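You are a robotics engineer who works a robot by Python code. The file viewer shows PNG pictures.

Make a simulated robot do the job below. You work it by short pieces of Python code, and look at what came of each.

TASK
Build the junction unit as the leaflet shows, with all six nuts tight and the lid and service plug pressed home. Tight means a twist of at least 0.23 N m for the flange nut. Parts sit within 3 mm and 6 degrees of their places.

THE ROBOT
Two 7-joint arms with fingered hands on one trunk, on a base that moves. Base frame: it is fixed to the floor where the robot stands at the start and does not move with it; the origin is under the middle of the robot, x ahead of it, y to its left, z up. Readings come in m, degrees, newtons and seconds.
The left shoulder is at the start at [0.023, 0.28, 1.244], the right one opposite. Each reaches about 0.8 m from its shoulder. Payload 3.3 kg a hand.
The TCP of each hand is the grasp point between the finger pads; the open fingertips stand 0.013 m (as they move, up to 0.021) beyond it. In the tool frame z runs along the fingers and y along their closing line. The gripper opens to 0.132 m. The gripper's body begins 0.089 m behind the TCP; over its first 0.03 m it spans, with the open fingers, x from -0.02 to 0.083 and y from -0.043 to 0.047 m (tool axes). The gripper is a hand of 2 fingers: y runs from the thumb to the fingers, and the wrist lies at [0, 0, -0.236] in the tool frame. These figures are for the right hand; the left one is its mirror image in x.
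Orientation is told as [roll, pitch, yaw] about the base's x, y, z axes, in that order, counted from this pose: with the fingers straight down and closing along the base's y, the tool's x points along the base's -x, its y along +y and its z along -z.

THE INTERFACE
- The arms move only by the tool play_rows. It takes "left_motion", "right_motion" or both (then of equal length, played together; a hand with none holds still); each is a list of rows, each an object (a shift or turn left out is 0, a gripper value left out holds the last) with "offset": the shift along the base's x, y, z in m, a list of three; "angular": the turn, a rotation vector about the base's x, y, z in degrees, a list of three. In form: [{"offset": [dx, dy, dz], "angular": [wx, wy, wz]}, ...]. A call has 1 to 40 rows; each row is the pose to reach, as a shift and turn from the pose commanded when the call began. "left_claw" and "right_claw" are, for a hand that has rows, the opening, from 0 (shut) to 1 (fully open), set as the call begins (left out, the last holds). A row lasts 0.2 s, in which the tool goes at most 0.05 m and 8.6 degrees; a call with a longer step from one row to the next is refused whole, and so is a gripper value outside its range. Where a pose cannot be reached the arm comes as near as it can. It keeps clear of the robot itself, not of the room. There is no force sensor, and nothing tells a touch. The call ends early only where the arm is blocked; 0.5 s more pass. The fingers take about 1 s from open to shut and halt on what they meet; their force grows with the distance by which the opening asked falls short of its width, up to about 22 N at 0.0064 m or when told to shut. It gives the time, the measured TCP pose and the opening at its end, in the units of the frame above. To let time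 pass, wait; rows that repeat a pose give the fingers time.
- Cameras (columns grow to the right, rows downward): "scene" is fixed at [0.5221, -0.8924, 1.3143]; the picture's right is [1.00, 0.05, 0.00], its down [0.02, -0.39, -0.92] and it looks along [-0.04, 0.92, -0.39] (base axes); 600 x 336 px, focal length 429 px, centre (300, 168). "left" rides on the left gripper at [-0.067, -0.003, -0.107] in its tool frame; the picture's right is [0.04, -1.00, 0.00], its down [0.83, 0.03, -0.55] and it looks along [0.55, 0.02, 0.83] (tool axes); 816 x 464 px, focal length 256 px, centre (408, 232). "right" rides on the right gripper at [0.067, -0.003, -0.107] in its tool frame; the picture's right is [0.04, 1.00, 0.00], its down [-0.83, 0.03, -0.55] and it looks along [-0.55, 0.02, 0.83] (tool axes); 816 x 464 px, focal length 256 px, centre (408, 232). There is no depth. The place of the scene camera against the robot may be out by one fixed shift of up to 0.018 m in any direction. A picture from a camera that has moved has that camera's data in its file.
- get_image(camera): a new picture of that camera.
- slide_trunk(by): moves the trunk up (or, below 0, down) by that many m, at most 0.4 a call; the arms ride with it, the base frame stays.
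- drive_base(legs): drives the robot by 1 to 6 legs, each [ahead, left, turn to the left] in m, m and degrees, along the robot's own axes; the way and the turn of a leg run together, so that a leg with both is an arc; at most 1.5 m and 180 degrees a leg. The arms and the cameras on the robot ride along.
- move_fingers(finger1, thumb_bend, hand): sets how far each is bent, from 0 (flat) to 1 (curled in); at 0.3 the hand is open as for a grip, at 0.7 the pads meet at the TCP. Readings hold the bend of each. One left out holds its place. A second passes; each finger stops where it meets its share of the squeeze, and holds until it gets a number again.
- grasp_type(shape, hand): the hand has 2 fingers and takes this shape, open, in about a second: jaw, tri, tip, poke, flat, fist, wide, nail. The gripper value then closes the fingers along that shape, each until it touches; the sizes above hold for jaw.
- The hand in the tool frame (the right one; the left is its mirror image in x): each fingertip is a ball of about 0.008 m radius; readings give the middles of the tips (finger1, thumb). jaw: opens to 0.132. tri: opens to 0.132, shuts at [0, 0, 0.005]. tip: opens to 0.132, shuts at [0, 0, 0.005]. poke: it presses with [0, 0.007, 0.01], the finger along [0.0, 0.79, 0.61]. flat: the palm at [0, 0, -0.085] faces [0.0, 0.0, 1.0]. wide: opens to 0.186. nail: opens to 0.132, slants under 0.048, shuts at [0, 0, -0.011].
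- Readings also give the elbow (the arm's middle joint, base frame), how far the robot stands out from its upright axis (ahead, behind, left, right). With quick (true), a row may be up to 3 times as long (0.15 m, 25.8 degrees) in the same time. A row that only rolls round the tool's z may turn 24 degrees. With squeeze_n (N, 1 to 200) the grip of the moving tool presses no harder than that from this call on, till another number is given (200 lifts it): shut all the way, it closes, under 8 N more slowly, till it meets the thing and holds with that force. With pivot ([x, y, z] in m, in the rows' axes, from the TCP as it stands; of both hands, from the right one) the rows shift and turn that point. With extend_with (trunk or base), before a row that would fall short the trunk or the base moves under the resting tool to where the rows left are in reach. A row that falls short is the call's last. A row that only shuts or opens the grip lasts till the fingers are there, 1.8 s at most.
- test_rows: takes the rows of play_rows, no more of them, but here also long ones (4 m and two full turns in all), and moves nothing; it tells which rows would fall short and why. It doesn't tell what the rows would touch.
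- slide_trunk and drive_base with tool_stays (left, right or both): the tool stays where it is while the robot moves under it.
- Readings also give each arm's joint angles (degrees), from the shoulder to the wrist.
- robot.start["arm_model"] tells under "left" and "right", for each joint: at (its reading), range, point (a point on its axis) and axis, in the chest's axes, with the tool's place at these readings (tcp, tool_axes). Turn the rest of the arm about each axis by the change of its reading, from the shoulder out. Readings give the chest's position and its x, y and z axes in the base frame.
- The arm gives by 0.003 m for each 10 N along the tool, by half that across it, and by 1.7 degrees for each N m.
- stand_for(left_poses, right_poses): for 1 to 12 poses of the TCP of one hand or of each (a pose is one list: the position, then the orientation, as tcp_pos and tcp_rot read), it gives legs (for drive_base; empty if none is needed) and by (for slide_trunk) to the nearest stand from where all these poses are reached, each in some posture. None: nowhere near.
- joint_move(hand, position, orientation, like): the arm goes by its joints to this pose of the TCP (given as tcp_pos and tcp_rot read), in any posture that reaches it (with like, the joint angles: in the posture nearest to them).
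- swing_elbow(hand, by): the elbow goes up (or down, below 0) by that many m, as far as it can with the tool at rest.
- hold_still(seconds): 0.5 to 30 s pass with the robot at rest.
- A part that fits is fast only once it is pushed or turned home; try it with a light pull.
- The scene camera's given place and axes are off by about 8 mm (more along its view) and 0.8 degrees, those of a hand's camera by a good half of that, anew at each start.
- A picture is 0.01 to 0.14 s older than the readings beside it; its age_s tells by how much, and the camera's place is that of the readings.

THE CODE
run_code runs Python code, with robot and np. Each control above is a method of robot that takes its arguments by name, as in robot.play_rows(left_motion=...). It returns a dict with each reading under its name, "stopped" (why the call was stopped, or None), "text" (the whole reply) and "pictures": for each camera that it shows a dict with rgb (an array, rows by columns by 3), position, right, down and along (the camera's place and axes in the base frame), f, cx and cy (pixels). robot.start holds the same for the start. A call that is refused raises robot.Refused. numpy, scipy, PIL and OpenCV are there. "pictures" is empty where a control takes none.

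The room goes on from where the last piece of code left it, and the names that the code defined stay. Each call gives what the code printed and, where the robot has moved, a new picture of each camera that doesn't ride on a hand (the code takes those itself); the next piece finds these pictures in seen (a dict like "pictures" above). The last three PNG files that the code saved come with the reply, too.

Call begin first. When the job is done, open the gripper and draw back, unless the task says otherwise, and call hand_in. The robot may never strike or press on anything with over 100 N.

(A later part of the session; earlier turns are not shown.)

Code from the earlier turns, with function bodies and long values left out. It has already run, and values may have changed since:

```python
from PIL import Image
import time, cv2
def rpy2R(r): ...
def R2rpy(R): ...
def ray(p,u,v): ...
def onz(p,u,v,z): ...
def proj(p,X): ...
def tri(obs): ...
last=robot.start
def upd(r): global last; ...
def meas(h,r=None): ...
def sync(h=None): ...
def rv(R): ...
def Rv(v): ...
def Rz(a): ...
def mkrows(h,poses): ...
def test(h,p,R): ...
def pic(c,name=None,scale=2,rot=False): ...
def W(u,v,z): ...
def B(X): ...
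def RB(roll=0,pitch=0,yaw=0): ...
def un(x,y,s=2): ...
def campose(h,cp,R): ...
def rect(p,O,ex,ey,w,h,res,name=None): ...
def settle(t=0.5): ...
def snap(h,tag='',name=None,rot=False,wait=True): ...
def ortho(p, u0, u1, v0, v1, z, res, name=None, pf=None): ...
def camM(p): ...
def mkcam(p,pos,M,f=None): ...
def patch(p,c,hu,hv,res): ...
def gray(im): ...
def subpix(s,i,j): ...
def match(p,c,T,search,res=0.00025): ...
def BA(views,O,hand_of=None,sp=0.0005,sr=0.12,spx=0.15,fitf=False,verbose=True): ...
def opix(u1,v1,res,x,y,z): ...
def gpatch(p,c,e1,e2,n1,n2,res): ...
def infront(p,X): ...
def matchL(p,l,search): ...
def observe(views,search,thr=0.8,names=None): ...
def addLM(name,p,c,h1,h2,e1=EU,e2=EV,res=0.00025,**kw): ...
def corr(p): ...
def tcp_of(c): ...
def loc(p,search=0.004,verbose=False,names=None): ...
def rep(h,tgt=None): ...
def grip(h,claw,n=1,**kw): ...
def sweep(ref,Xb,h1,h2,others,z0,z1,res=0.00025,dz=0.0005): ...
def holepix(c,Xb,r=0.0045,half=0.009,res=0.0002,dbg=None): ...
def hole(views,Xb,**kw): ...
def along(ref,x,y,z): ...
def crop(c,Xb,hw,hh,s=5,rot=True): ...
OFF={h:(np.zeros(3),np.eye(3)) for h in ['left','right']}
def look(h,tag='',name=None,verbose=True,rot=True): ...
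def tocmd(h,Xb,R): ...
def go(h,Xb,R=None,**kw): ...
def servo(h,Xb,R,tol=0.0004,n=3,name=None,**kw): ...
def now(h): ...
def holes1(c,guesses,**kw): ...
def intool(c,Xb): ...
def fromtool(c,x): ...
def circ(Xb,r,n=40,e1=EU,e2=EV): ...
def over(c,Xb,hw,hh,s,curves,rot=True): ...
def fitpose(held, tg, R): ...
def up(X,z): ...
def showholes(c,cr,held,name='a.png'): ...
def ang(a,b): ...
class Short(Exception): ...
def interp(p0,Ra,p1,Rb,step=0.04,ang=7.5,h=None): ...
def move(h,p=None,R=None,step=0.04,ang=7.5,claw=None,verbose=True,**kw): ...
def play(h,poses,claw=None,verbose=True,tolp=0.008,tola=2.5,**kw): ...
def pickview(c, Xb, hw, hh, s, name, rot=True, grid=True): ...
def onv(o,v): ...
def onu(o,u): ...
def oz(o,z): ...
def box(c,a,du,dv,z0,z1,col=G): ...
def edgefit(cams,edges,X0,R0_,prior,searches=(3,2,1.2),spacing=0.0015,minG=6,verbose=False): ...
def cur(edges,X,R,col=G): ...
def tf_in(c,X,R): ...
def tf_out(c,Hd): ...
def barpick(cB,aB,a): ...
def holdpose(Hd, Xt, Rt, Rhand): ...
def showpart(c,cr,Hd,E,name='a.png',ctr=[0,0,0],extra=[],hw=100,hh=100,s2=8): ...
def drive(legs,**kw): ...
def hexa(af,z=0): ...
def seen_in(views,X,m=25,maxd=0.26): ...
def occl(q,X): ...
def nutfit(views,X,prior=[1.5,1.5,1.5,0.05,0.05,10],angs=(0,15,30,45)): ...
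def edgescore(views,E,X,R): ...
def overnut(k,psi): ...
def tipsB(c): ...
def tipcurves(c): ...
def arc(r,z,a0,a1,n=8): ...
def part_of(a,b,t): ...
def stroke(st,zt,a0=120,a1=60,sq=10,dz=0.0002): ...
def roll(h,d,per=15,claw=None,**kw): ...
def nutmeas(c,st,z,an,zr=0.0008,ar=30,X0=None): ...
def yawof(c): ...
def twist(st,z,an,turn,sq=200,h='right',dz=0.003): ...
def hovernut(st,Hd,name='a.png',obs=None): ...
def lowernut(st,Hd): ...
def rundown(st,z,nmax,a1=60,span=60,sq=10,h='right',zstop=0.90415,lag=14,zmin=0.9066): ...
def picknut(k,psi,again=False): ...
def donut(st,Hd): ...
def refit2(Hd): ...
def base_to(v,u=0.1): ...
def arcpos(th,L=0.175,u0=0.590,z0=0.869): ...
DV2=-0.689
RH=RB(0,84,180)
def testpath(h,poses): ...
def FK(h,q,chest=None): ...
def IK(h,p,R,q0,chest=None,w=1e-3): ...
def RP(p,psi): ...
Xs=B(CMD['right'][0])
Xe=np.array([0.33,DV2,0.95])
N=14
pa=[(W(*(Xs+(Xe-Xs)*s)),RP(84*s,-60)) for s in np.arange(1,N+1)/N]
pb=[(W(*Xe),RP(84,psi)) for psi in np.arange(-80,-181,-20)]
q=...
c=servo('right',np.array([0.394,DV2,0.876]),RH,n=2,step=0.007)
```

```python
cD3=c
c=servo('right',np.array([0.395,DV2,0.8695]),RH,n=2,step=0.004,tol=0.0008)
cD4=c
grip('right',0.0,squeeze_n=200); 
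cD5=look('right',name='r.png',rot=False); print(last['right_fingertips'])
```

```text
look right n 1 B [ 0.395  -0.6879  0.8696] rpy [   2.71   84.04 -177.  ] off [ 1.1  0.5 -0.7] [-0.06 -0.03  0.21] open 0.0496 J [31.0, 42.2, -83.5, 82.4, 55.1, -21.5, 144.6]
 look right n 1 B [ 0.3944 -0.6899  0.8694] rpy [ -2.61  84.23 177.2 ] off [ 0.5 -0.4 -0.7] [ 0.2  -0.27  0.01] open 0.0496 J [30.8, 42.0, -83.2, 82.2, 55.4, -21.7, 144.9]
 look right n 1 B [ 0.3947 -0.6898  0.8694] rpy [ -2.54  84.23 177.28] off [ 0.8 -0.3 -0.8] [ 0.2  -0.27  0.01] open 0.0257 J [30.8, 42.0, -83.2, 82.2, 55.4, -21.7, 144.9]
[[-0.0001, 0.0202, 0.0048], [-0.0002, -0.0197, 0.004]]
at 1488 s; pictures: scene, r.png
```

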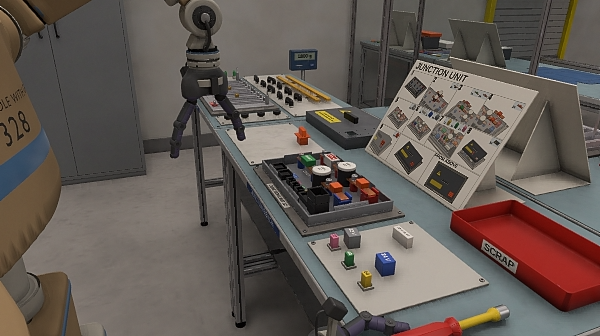

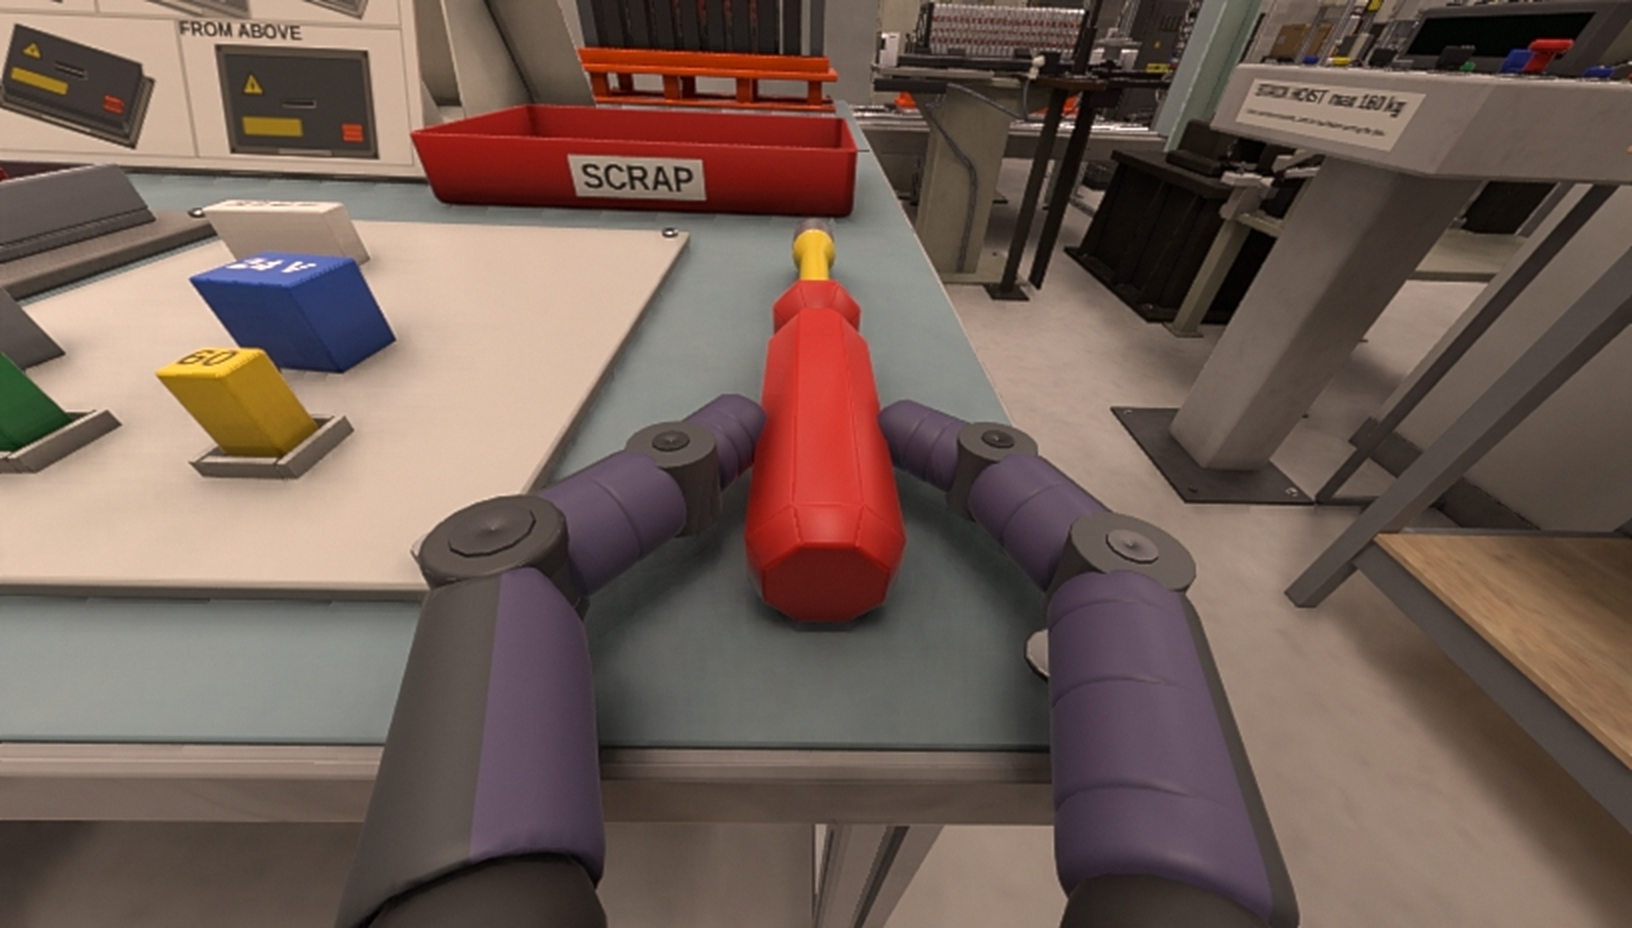

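```python
go('right',np.array([0.395,DV2,0.8815]),RH,step=0.004)
cD6=look('right',name='r.png',rot=False); settle(2); cD7=look('right')
Image.fromarray(np.hstack([cv2.resize(k['rgb'][90:330,350:470],None,fx=4,fy=4,interpolation=cv2.INTER_CUBIC) for k in (cD5,cD6,cD7)])).save('o.png'); pic('scene','s.png',2);
```

```text
look right n 1 B [ 0.395  -0.6889  0.8809] rpy [   1.52   83.84 -178.72] off [ 0.9 -0.2 -1.4] [ 0.03 -0.11 -0.22] open 0.0257 J [31.4, 43.7, -82.8, 86.1, 54.8, -23.7, 143.0]
 look right n 1 B [ 0.3951 -0.6889  0.8809] rpy [   1.46   83.84 -178.77] off [ 0.9 -0.2 -1.4] [ 0.04 -0.11 -0.21] open 0.0257 J [31.4, 43.7, -82.8, 86.1, 54.8, -23.7, 143.0]
at 1492 s; pictures: scene, r.png, o.png, s.png
```

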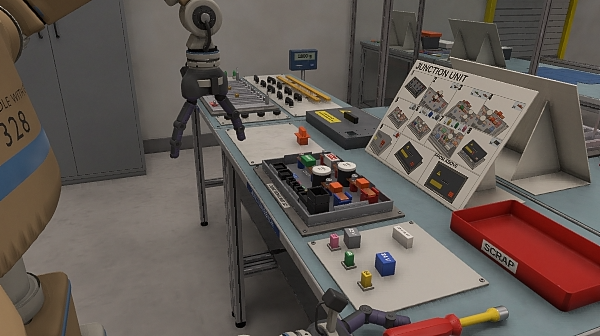

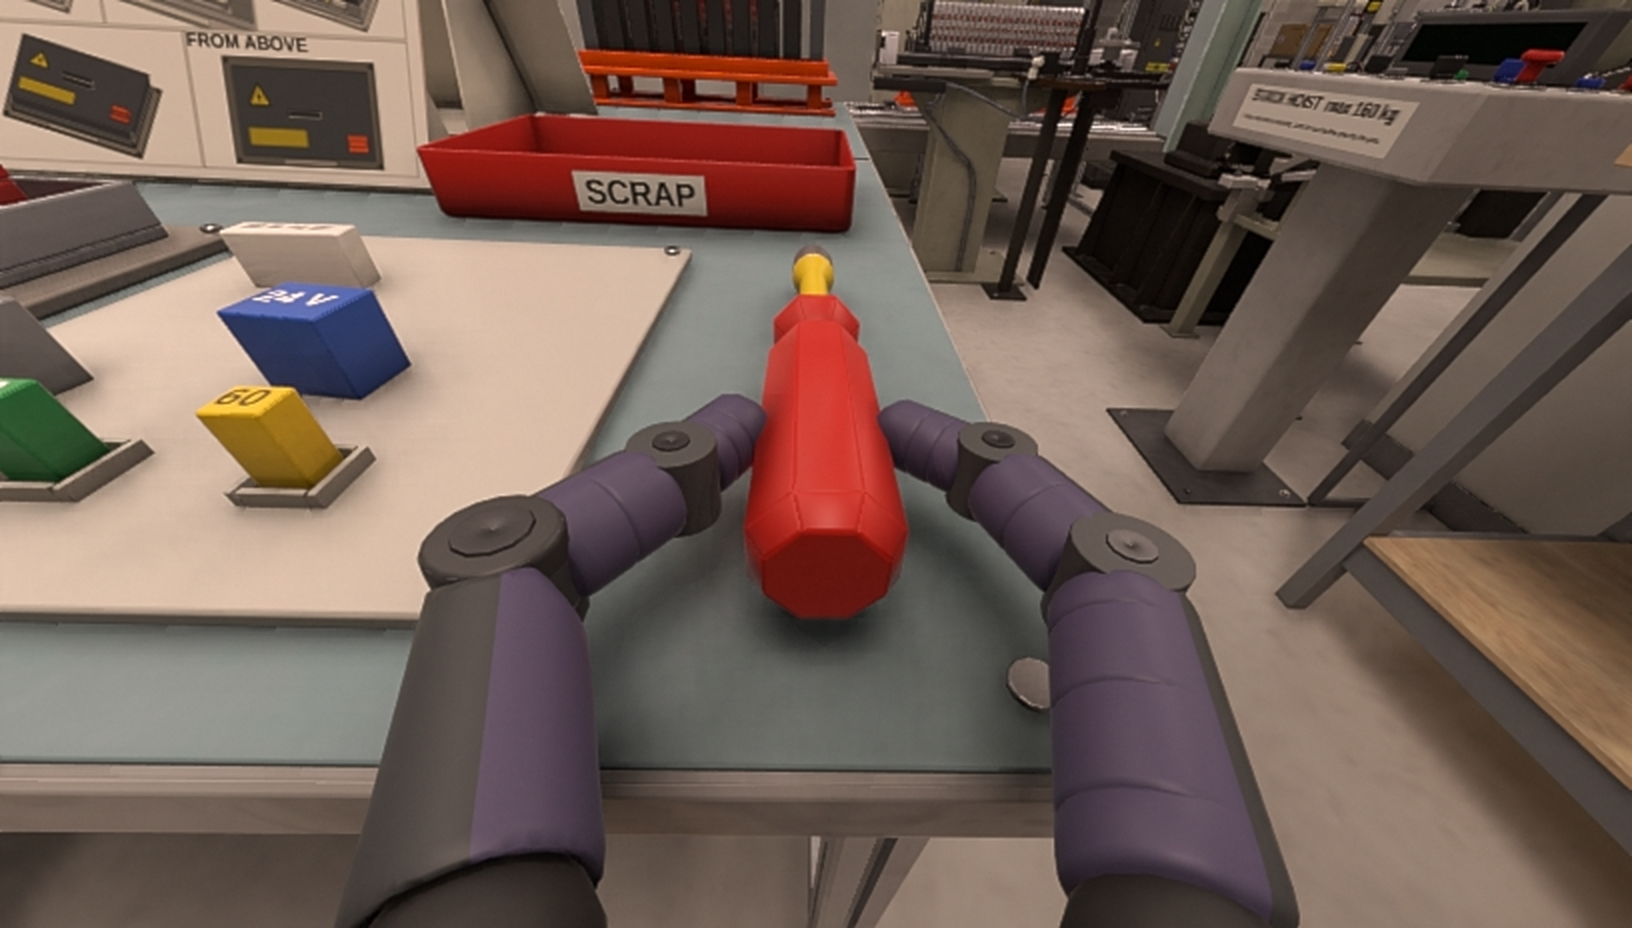

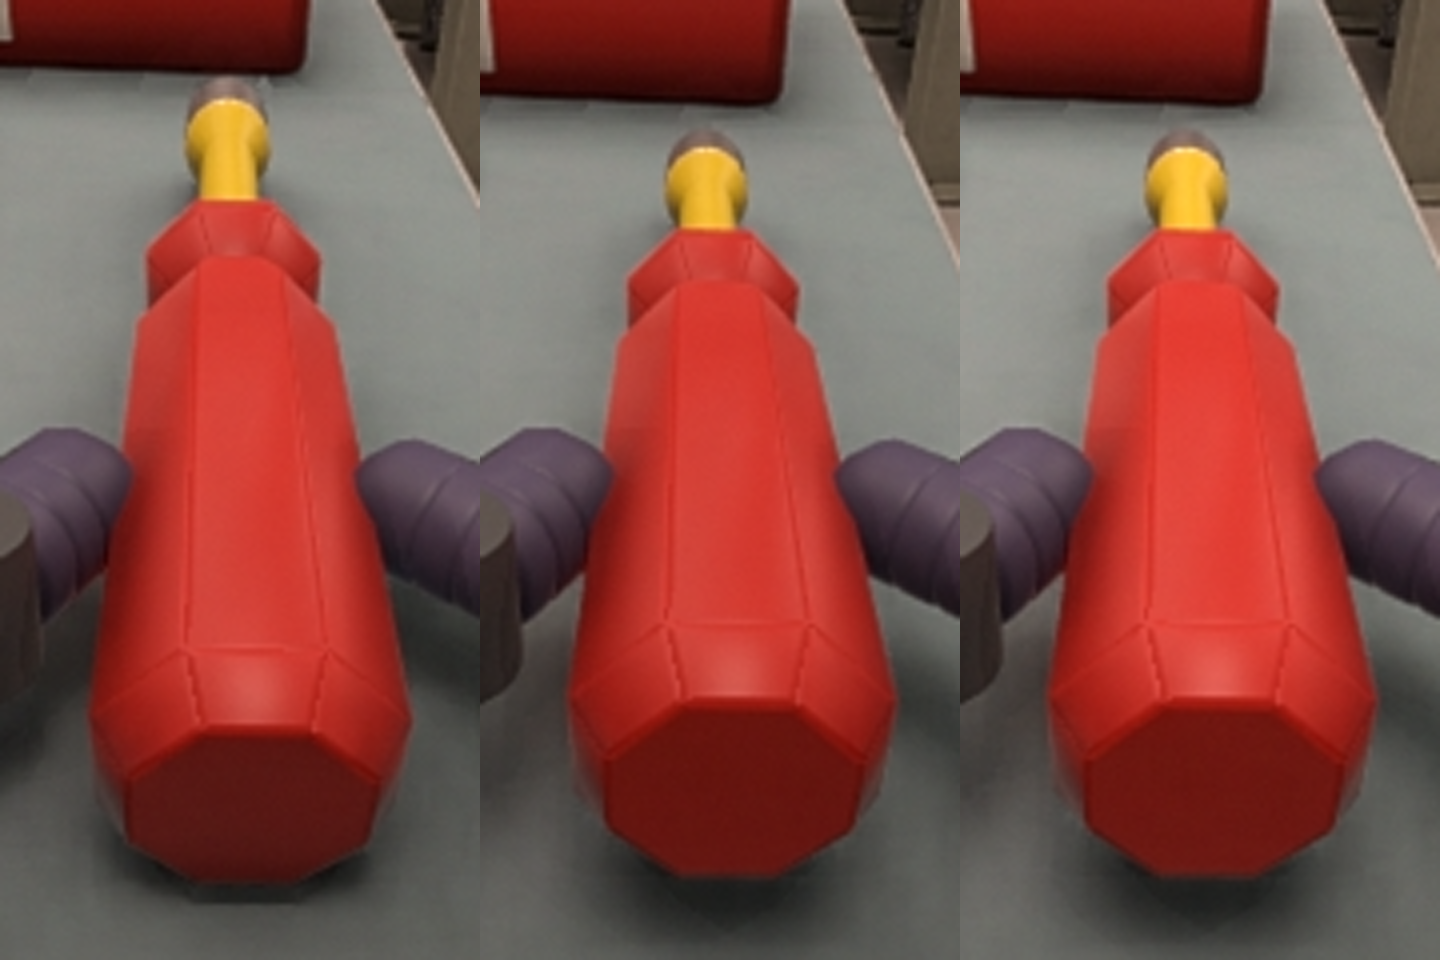

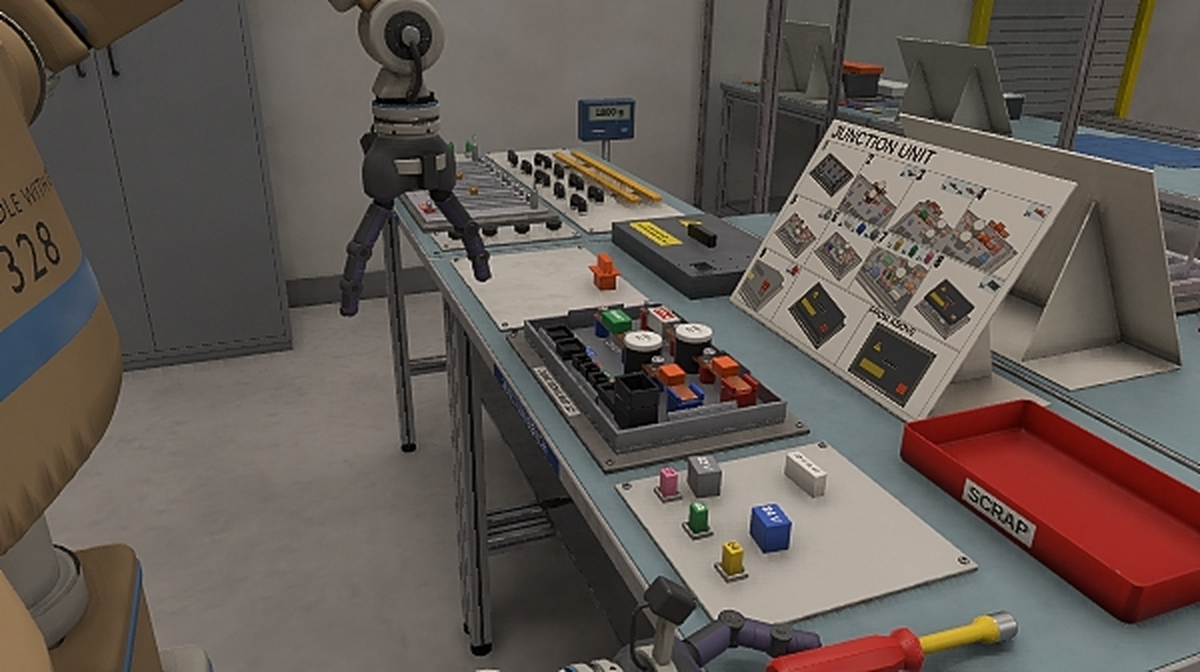

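```python
def sock(c):
    # centre column/row of the yellow shaft end
    return None
Ls=0.166   # TCP -> socket end
def raisepose(th,u=0.395,psi=-180):
    z=0.854+0.0095*np.cos(np.radians(th))+Ls*np.sin(np.radians(th))
    return np.array([u,DV2,z]),RP(90-th,psi)
print(raisepose(6))
path=[tocmd('right',*raisepose(t)) for t in np.arange(9,76,3)]
testpath('right',path)
q=np.array(last['right_joint angles'],float)
for t,(p_,R_) in zip(np.arange(9,76,3),path):
    q,e=IK('right',p_,R_,q,w=0.02); print(t,np.round(q),round(e,1))
```

```text
(array([ 0.395 , -0.689 ,  0.8808]), array([[ 0.0947,  0.4226,  0.9013],
       [ 0.0442, -0.9063,  0.4203],
       [ 0.9945,  0.    , -0.1045]]))
right hand would fall short: row 22, 23 (row 22: joint 6 at its end (1 is at the shoulder); short by 0.004 m and 4.0 degrees; another posture of the arm reaches the last pose; with extend_with the robot looks for a place from which the rows are in reach)
right fingertips at the last pose, as now bent (base frame): [[0.658, -0.475, 1.012], [0.64, -0.439, 1.013]]
9 [ 33.  47. -82.  91.  50. -28. 144.] 0.0
12 [ 35.  49. -81.  95.  45. -32. 145.] 0.0
15 [ 37.  52. -80. 100.  40. -37. 147.] 0.0
18 [ 39.  54. -79. 103.  33. -41. 150.] 0.0
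21 [ 42.  56. -77. 106.  25. -45. 154.] 0.0
24 [ 44.  57. -74. 108.  14. -48. 161.] 0.0
27 [ 46.  58. -71. 110.   1. -50. 169.] 0.0
30 [ 36.  55. -49. 111. -16. -52. 170.] 0.0
33 [ 30.  47. -30. 110. -34. -55. 170.] 0.0
36 [ 28.  37. -14. 108. -53. -59. 170.] 0.0
39 [ 31.  25.  -0. 105. -72. -66. 170.] 0.0
42 [ 33.  19.   7. 103. -82. -70. 170.] 5.0
45 [ 35.  19.   6. 101. -82. -71. 170.] 15.0
48 [ 36.  18.   6. 100. -82. -72. 170.] 24.7
51 [ 37.  18.   5.  98. -82. -73. 170.] 34.1
54 [  49.  -13.   42.   96.  -71. -109.  120.] 0.0
57 [  52.  -12.   42.   93.  -69. -112.  119.] 0.0
60 [  51.   -9.   34.   92.  -55. -113.  112.] 0.0
63 [  49.   -5.   24.   91.  -35. -113.  102.] 0.0
66 [  48.    3.    7.   90.   -1. -113.   84.] 2.3
69 [  50.    3.    6.   87.    0. -113.   83.] 9.3
72 [  52.    4.    5.   82.    0. -113.   84.] 15.8
75 [  56.    4.    5.   76.    0. -113.   84.] 21.2
at 1492 s; pictures: scene
```

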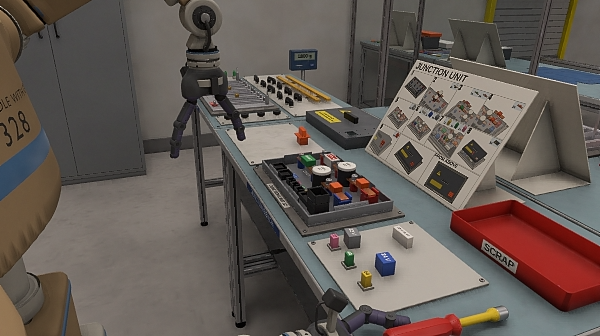

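```python
play('right',[tocmd('right',*raisepose(t)) for t in (8,10,12)])
print(last['right_elbow'])
r=upd(robot.swing_elbow(hand='right',by=-0.12)); print(r['stopped'],r['right_elbow'],r['right_joint angles']); settle(); sync('right'); OFF['right']=(np.zeros(3),np.eye(3))
c1=look('right')
play('right',[tocmd('right',*raisepose(t)) for t in np.arange(14,46.1,2)])
c2=look('right',name='r.png',rot=False)
def strip(cs,name='o.png'): Image.fromarray(np.hstack([cv2.resize(k['rgb'][90:330,360:460],None,fx=4,fy=4,interpolation=cv2.INTER_CUBIC) for k in cs])).save(name)
strip([cD7,c1,c2]); pic('scene','s.png',2);
```

```text
right t 1493.1 B [ 0.3951 -0.6893  0.8982] rpy [   0.1   77.8 -179.8] err [ 1.  -0.4 -1. ] [ 0.   0.1 -0.1] open 0.0257 J [35.8, 49.4, -83.1, 96.2, 47.1, -32.8, 144.3]
[0.35, -0.7712, 1.0553]
None [0.1933, -0.674, 0.9381] [0.2, 10.2, 0.5, 99.4, -2.3, -20.3, 100.7]
 look right n 2 B [ 0.3951 -0.6886  0.8994] rpy [   0.4    77.98 -179.46] off [0.1 0.1 0.8] [-0.04 -0.08  0.05] open 0.0254 J [0.2, 10.3, 0.4, 99.4, -2.2, -20.3, 100.8]
right t 1500.6 B [ 0.3936 -0.688   0.9801] rpy [ -0.3  44.1 179.8] err [-1.2  1.1  0.9] [ 0.2 -0.2  0.1] open 0.0252 J [37.8, -11.0, 36.6, 104.8, -65.1, -94.8, 117.6]
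 look right n 11 B [ 0.3945 -0.6897  0.9788] rpy [ -0.31  44.1  179.72] off [-0.4 -0.6 -0.4] [ 0.18 -0.19 -0.02] open 0.0252 J [37.7, -11.1, 36.8, 104.9, -65.1, -94.7, 117.4]
at 1501 s; pictures: scene, r.png, o.png, s.png
```

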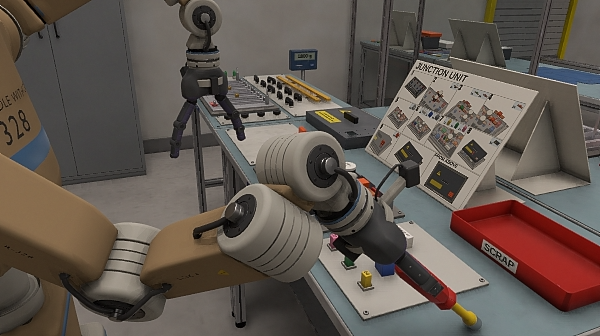

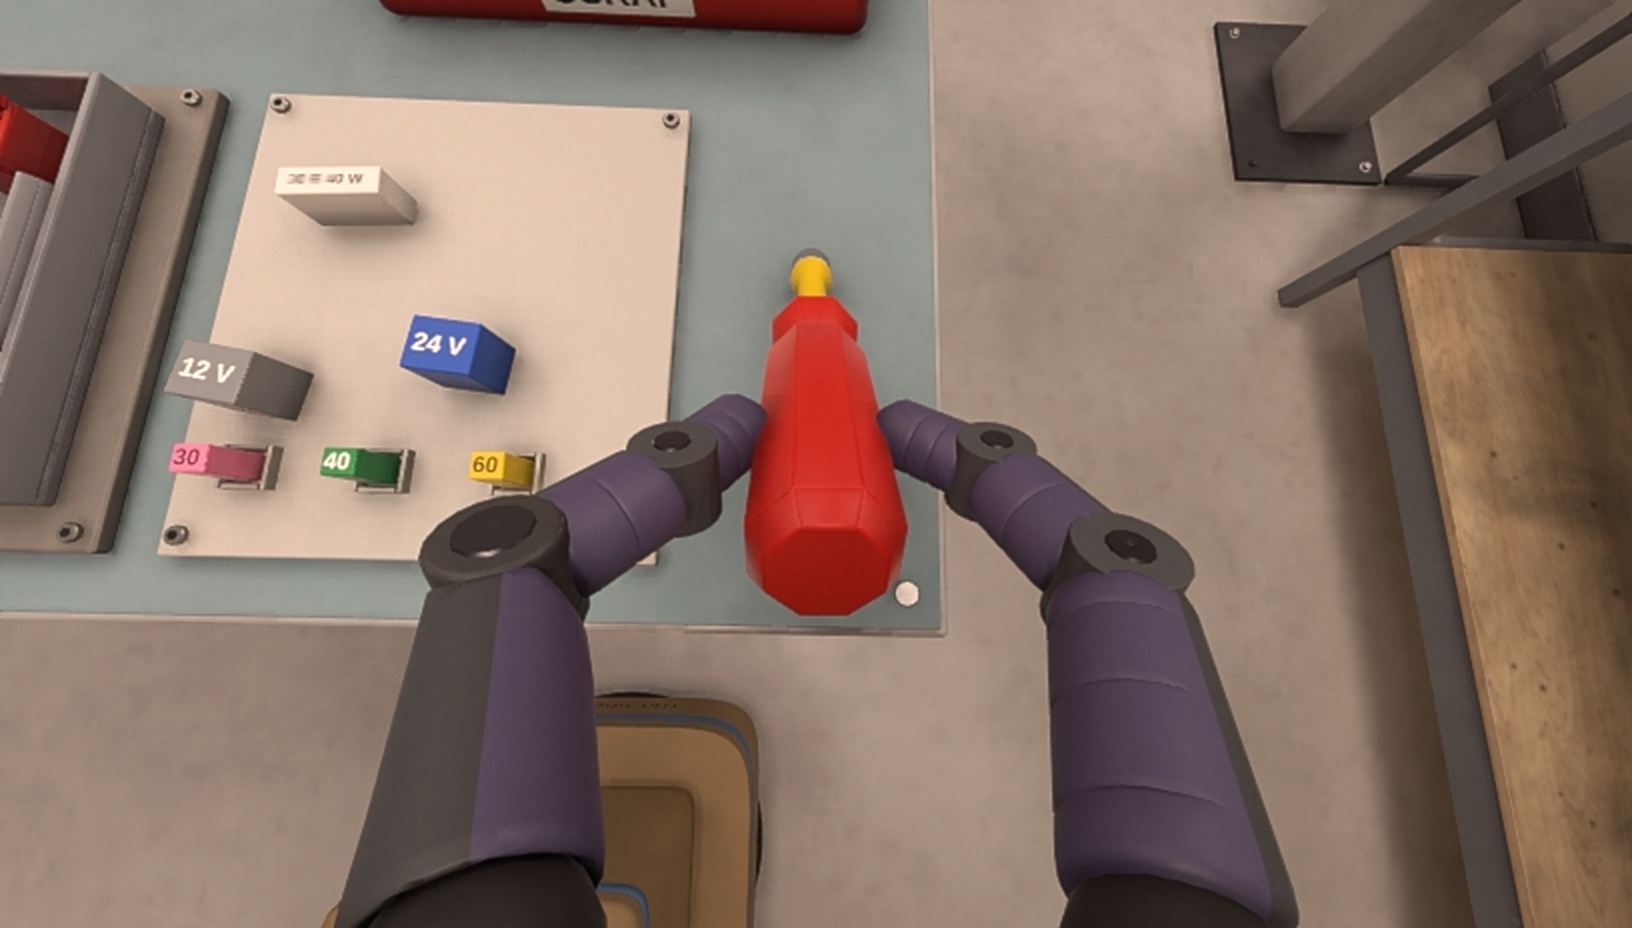

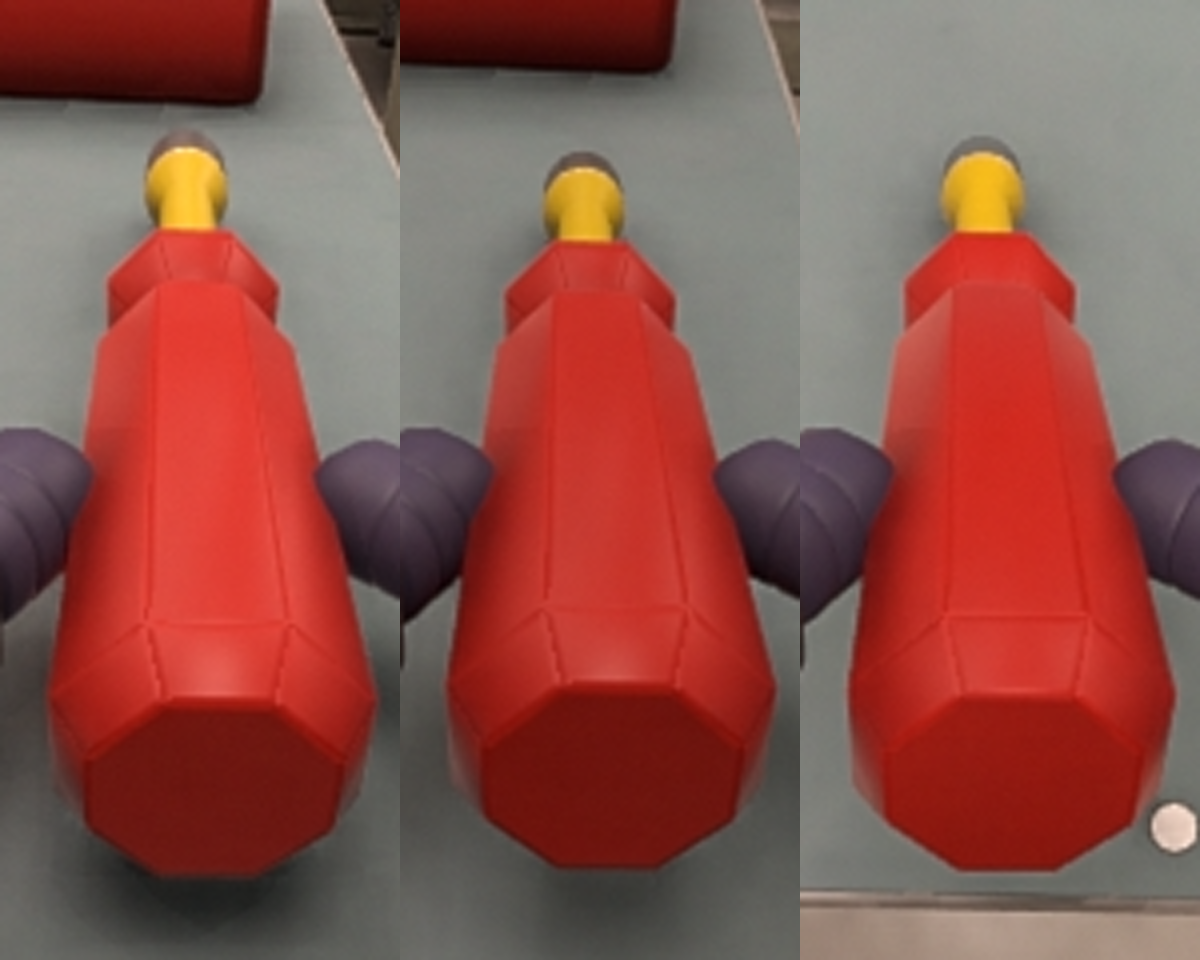

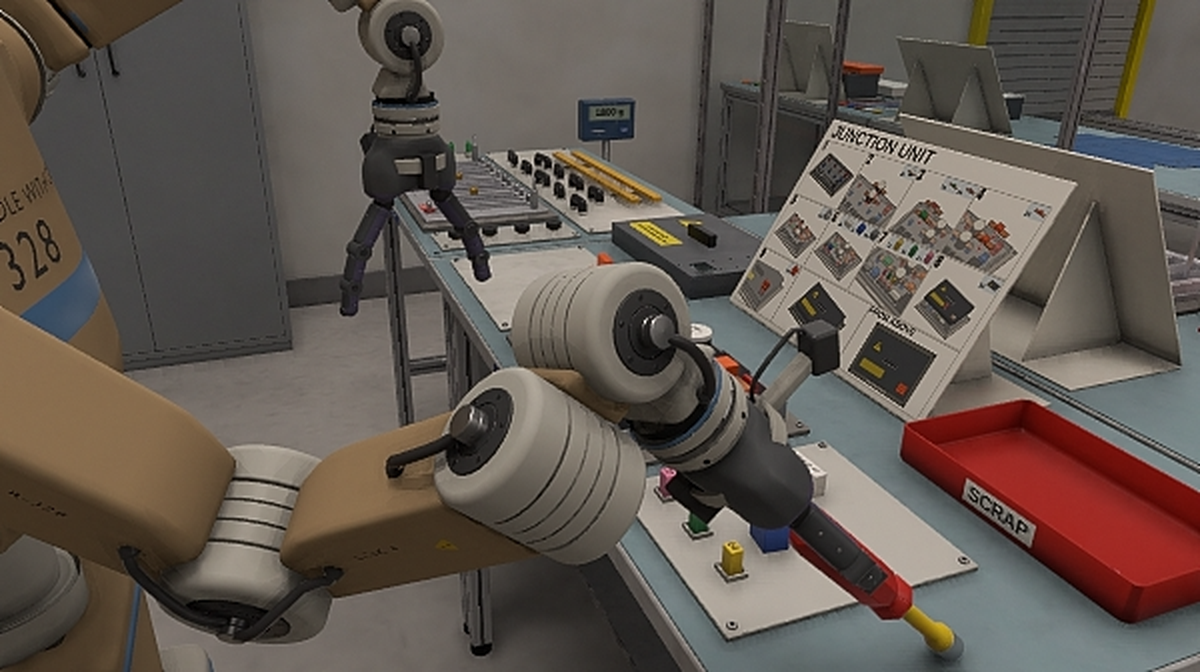

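```python
play('right',[tocmd('right',*raisepose(t)) for t in np.arange(48,66.1,2)])
c1=look('right')
X_,R_=raisepose(66); go('right',X_+[0,0,0.015],R_,step=0.005)
c3=look('right',name='r.png',rot=False); strip([c2,c1,c3])
t_,Rt=c3['true']; print(proj(c3,t_+Rt@np.array([0.0095,0,0.166])),proj(c3,t_+Rt@np.array([0,0,0.166])))
```

```text
right t 1503.6 B [ 0.394  -0.6884  1.0096] rpy [   0.    24.1 -179.9] err [-1.4  0.  -0.3] [ 0.2 -0.3  0.1] open 0.0252 J [50.3, -4.1, 21.4, 90.6, -30.0, -115.9, 99.6]
 look right n 8 B [ 0.3939 -0.6895  1.0099] rpy [   0.11   24.07 -179.92] off [-1.5 -1.1 -0. ] [ 0.09 -0.26  0.02] open 0.0252 J [50.3, -4.1, 21.5, 90.7, -30.1, -115.9, 99.6]
EXTRA {'right hand out of reach, approached as far as the arm can': 'row 3 (row 3: joint 6 at its end (1 is at the shoulder); short by 0.004 m and 0.0 degrees)'}
 look right n 8 B [ 0.3956 -0.6887  1.02  ] rpy [   0.04   23.89 -179.92] off [-0.9 -0.8 -4.5] [ 0.05 -0.14  0.08] open 0.0252 J [49.6, 1.3, 9.8, 91.4, -7.2, -115.8, 87.3]
[408.8831 124.1666] [408.5187 134.2582]
at 1506 s; pictures: scene, r.png, o.png
```

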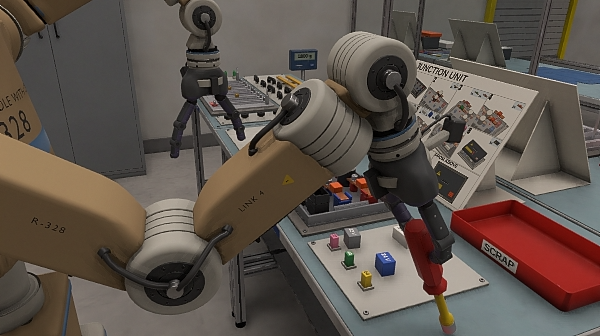

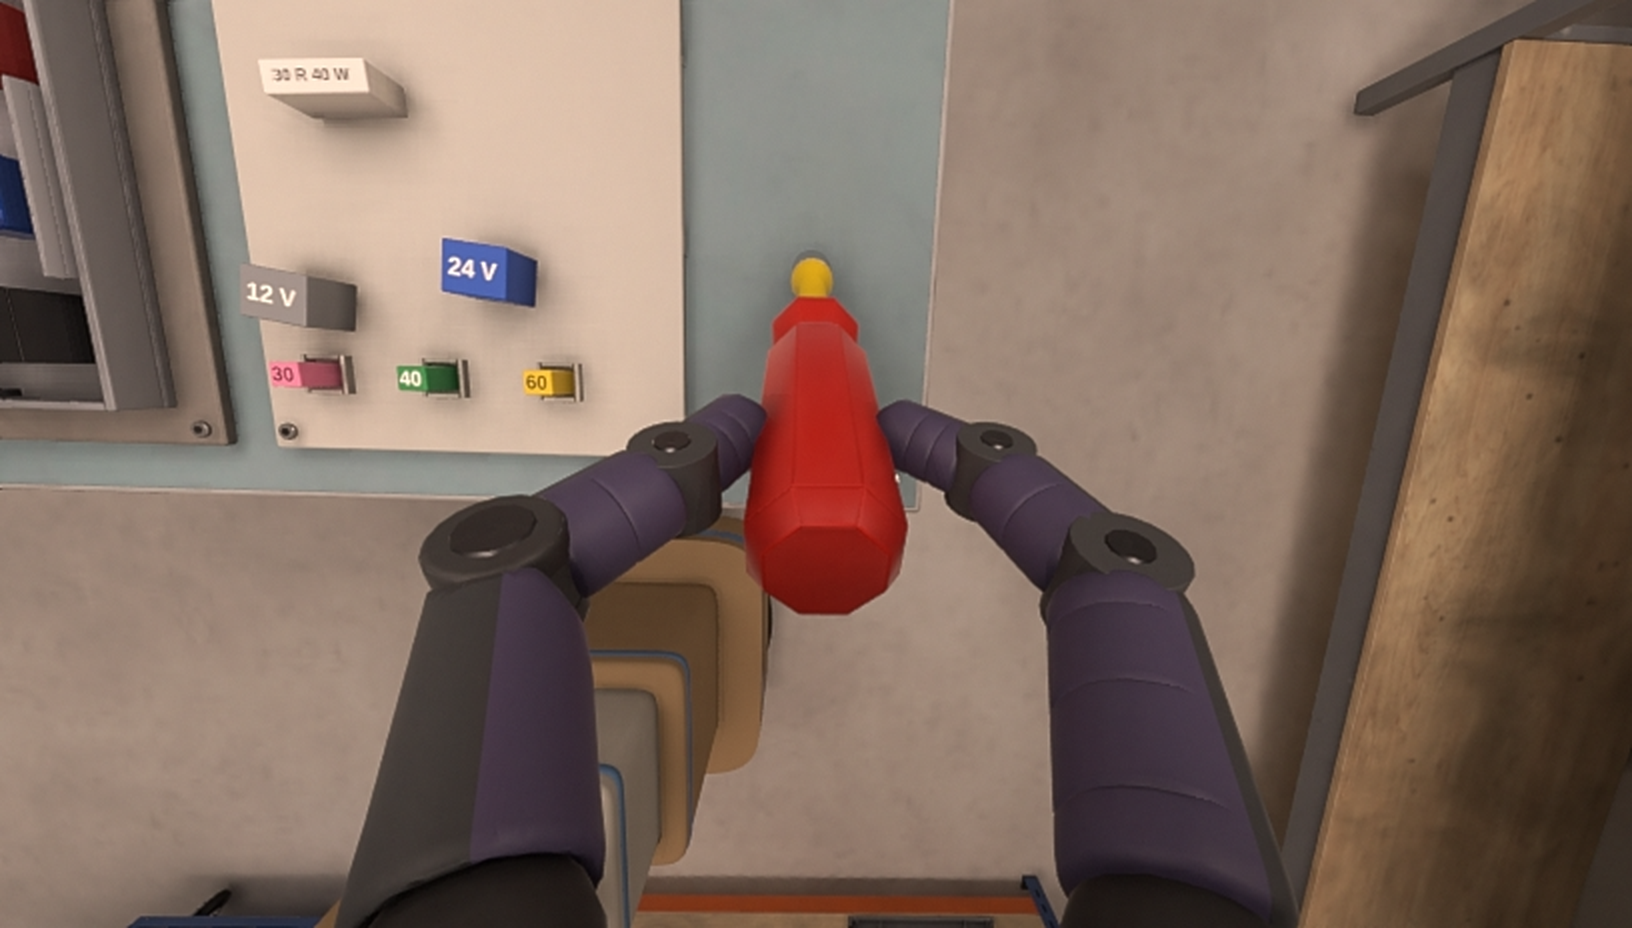

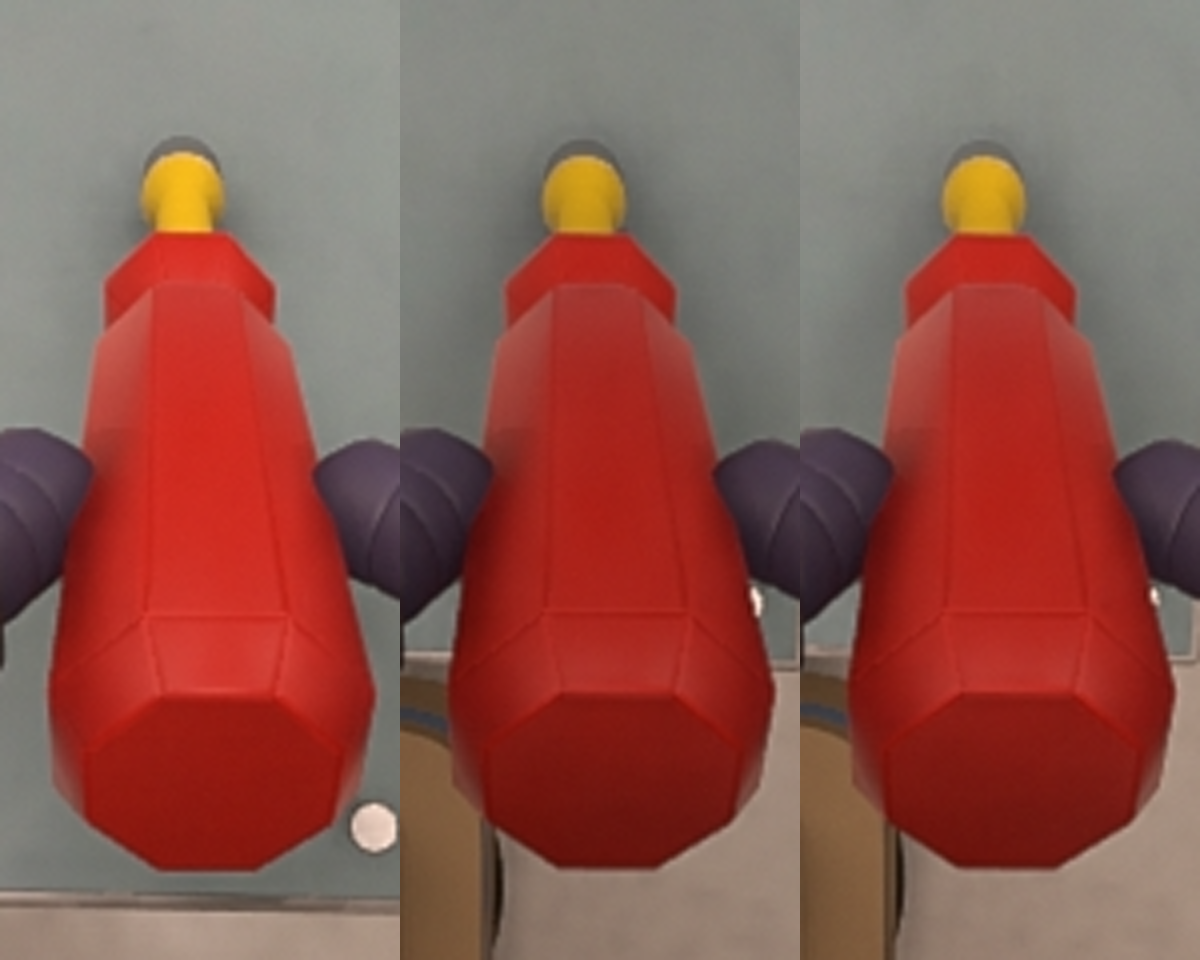

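```python
sync('right')
r=upd(robot.slide_trunk(by=0.22,tool_stays='right')); print(r['stopped'],r['right_joint angles'],r['trunk travel left (down, up)'],B(r['right_tcp_pos'])); settle(); sync()
for h_ in OFF: OFF[h_]=(np.zeros(3),np.eye(3))
c1=look('right')
path=[tocmd('right',np.array([0.395+0.03*s,DV2,1.02+0.03*s]),RP(24*(1-s),-180)) for s in np.arange(1,9)/8]
testpath('right',path); strip([c3,c1])
```

```text
None [29.4, 1.8, 8.6, 73.8, -4.3, -79.2, 85.7] [-0.726, 0.035] [ 0.3956 -0.6888  1.02  ]
 look right n 8 B [ 0.3956 -0.6887  1.0201] rpy [   0.04   23.9  -179.93] off [-0.   0.1 -0.3] [-0.03 -0.1  -0.04] open 0.0251 J [29.4, 1.8, 8.6, 73.9, -4.3, -79.3, 85.7]
right hand would fall short: row 7, 8 (row 7: the arm is stretched; short by 0.003 m and 2.0 degrees; the last pose is in reach with the trunk moved by -0.15 m; with extend_with the robot looks for a place from which the rows are in reach)
right fingertips at the last pose, as now bent (base frame): [[0.684, -0.461, 1.046], [0.667, -0.425, 1.047]]
at 1510 s; pictures: scene, o.png
```

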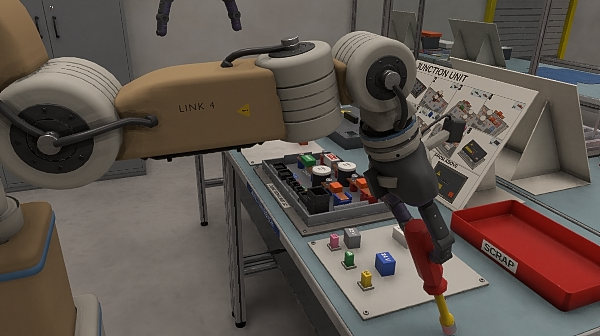

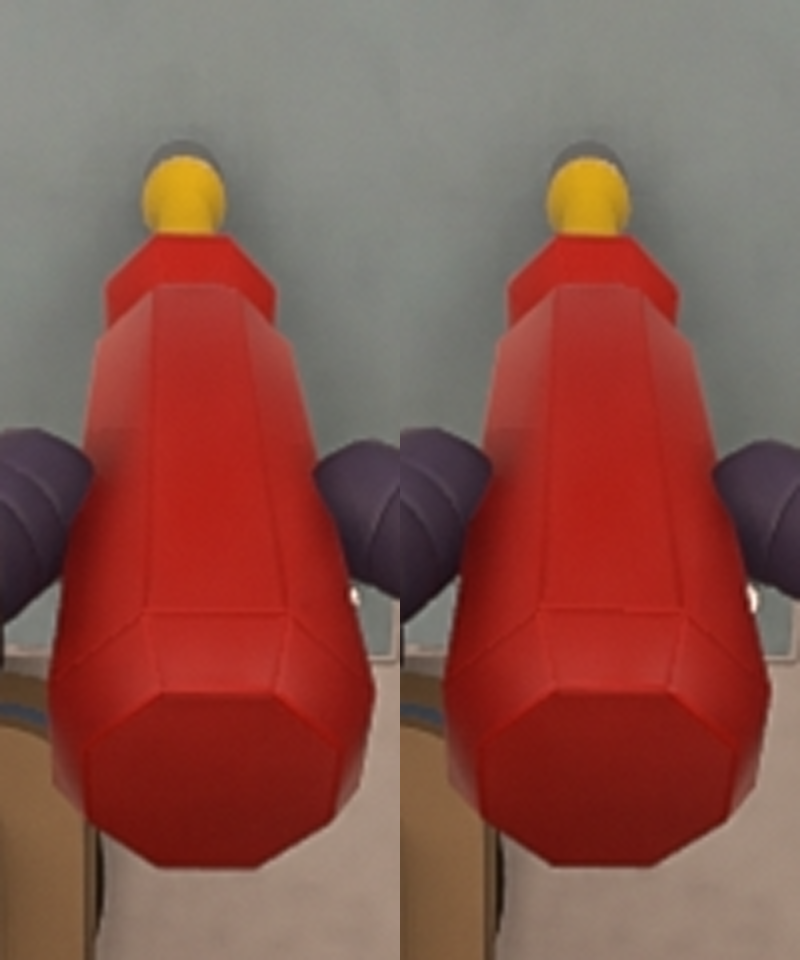

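```python
path=[tocmd('right',np.array([0.395-0.005*s,DV2,1.02+0.03*s]),RP(24*(1-s),-180)) for s in np.arange(1,9)/8]
play('right',path)
r=upd(robot.drive_base(legs=[[0.12,0,0]],tool_stays='right')); print(r['stopped'],r['right_joint angles']); settle(); sync()
for h_ in OFF: OFF[h_]=(np.zeros(3),np.eye(3))
c2=look('right')
go('right',np.array([0.40,DV2,1.125]),RB(0,0,180),step=0.02)
drive([[0.14,0,0]])
c3=look('right',name='r.png',rot=False); strip([c1,c2,c3]); print(last['text'])
```

```text
right t 1512.9 B [ 0.3913 -0.6867  1.0506] rpy [  -0.3    0.2 -179.9] err [1.2 2.4 0.3] [ 0.3 -0.3  0.1] open 0.0251 J [54.7, 4.4, 3.5, 39.1, -1.8, -93.5, 86.4]
None [28.5, 2.8, 6.6, 86.3, -1.1, -114.5, 84.2]
 look right n 8 B [ 0.3897 -0.6864  1.0507] rpy [  -0.23    0.18 -179.82] off [ 0.2  0.7 -0.4] [-0.07  0.02 -0.02] open 0.0251 J [28.5, 2.8, 6.6, 86.2, -1.1, -114.4, 84.2]
EXTRA {'right hand out of reach, approached as far as the arm can': 'row 1 (row 1: joint 6 at its end (1 is at the shoulder); short by 0.01 m and 0.0 degrees)'}
STOPPED None | t: 1517.7; left_tcp_pos: [0.391, -0.0794, 1.2412]; left_tcp_rot: [0.0, -0.2, 135.7]; left_opening: 0.1314; left_shape: jaw; left_bend: [0.3, 0.31]; left_fin ...  left (down, up): [-0.726, 0.035]; robot x, y, heading: [0.1041, -0.3562, 25.5]; stands out: [0.537, 0.312, 0.364, 0.389]; chest position: [0.1065, -0.3498, 1.4432]; chest axes: [[0.9026, 0.4304, -0.0042], [-0.4304, 0.9026, 0.0006], [0.004, 0.0012, 1.0]]
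right t 1517.7 B [ 0.3932 -0.6869  1.0594] rpy [  -0.3    0.2 -179.8] err [ -6.5   2.7 -66. ] [ 0.2 -0.2  0.2] open 0.0251 J [29.7, 2.9, 6.5, 86.0, -1.0, -115.4, 84.2]
Traceback (most recent call last):
  File "code105", line 6, in <module>
    go('right',np.array([0.40,DV2,1.125]),RB(0,0,180),step=0.02)
    ~~^^^^^^^^^^^^^^^^^^^^^^^^^^^^^^^^^^^^^^^^^^^^^^^^^^^^^^^^^^
  File "code26", line 12, in go
    return move(h,p,Rc,**kw)
  File "code39", line 32, in move
    return play(h,interp(p0,Ra,p,R,step,ang,h),claw,verbose,**kw)
  File "code40", line 16, in play
    print('STOPPED',r['stopped'],'|',r['text'][:150].replace('\n','; '),'...',r['text'][-250:].replace('\n','; ')); rep(h,ch[-1]); settle(); sync(h); OFF[h]=(np.zeros(3),np.eye(3)); raise Short()
                                                                                                                                                                                      ^^^^^^^^^^^^^
Short
at 1518 s; pictures: scene
```

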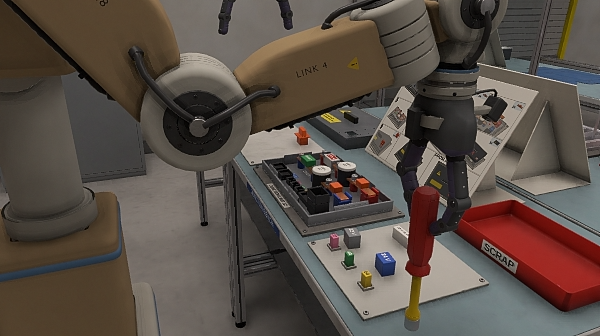

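```python
def manifold(h,p,R,q0,chest=None,n=60,sgn=1,stp=6):
    out=[]; q=np.array(q0,float); prev=None
    def f(q):
        a,b,_=FK(h,q,chest); return np.r_[(a-p)*1000,rv(b@R.T)*3]
    for i in range(n):
        for _ in range(6):
            J=np.array([(f(q+1e-3*e)-f(q))/1e-3 for e in np.eye(7)]).T; q=q-np.linalg.pinv(J)@f(q)
        nv=np.linalg.svd(J)[2][-1]
        if prev is None: nv*=sgn*np.sign(-nv[2])
        elif nv@prev<0: nv=-nv
        prev=nv; out.append(q.copy()); q=q+stp*nv
    return np.array(out)
p_,R_=meas('right')
M_=manifold('right',p_,R_,last['right_joint angles'],n=28,stp=12)
for q in M_: print(np.round(q),B(FK('right',q)[2][3]))
```

```text
[  31.    3.    7.   84.   -1. -115.   84.] [ 0.1387 -0.6585  1.2077]
[  30.    5.    2.   84.    8. -115.   78.] [ 0.1384 -0.666   1.2082]
[  31.    7.   -2.   84.   18. -115.   73.] [ 0.1393 -0.6735  1.2098]
[  31.    9.   -7.   83.   27. -116.   67.] [ 0.1415 -0.6808  1.2125]
[  32.   11.  -12.   82.   36. -117.   62.] [ 0.1448 -0.6878  1.2164]
[  34.   12.  -16.   80.   45. -118.   56.] [ 0.1492 -0.6943  1.2213]
[  36.   14.  -21.   78.   54. -120.   51.] [ 0.1545 -0.7003  1.2273]
[  38.   16.  -26.   76.   63. -122.   45.] [ 0.1605 -0.7057  1.2342]
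[  40.   17.  -32.   73.   71. -124.   40.] [ 0.167  -0.7106  1.242 ]
[  42.   18.  -37.   70.   78. -127.   35.] [ 0.1737 -0.7148  1.2505]
[  45.   20.  -43.   66.   86. -131.   31.] [ 0.1806 -0.7186  1.2596]
[  48.   21.  -50.   63.   92. -136.   27.] [ 0.1873 -0.7218  1.2691]
[  51.   22.  -57.   59.   98. -142.   24.] [ 0.1937 -0.7243  1.2788]
[  54.   22.  -64.   56.  103. -148.   22.] [ 0.1997 -0.7261  1.2882]
[  56.   23.  -72.   52.  107. -154.   21.] [ 0.2052 -0.7269  1.2972]
[  59.   23.  -79.   49.  111. -161.   20.] [ 0.2102 -0.7266  1.3056]
[  62.   23.  -87.   45.  115. -168.   19.] [ 0.2148 -0.7252  1.3131]
[  64.   22.  -95.   41.  118. -175.   20.] [ 0.219  -0.7225  1.3195]
[  66.   21. -103.   37.  121. -183.   20.] [ 0.2226 -0.7187  1.3246]
[  68.   20. -110.   33.  124. -190.   20.] [ 0.2256 -0.7137  1.3279]
[  69.   19. -117.   28.  126. -198.   21.] [ 0.2277 -0.7077  1.3291]
[  69.   17. -124.   22.  127. -206.   21.] [ 0.2287 -0.7006  1.3275]
[  69.   15. -129.   15.  128. -213.   20.] [ 0.228  -0.6928  1.3224]
[  67.   13. -132.    7.  127. -220.   17.] [ 0.2255 -0.6845  1.3142]
[  65.   11. -133.   -1.  124. -224.   12.] [ 0.2216 -0.6757  1.3042]
[  63.    9. -131.   -8.  120. -225.    5.] [ 0.2177 -0.6657  1.2952]
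[  62.    8. -126.  -12.  117. -221.   -0.] [ 0.2158 -0.6551  1.2908]
[  61.    6. -118.  -14.  115. -215.   -4.] [ 0.2165 -0.6443  1.2913]
at 1518 s; pictures: none, as the robot has not moved
```

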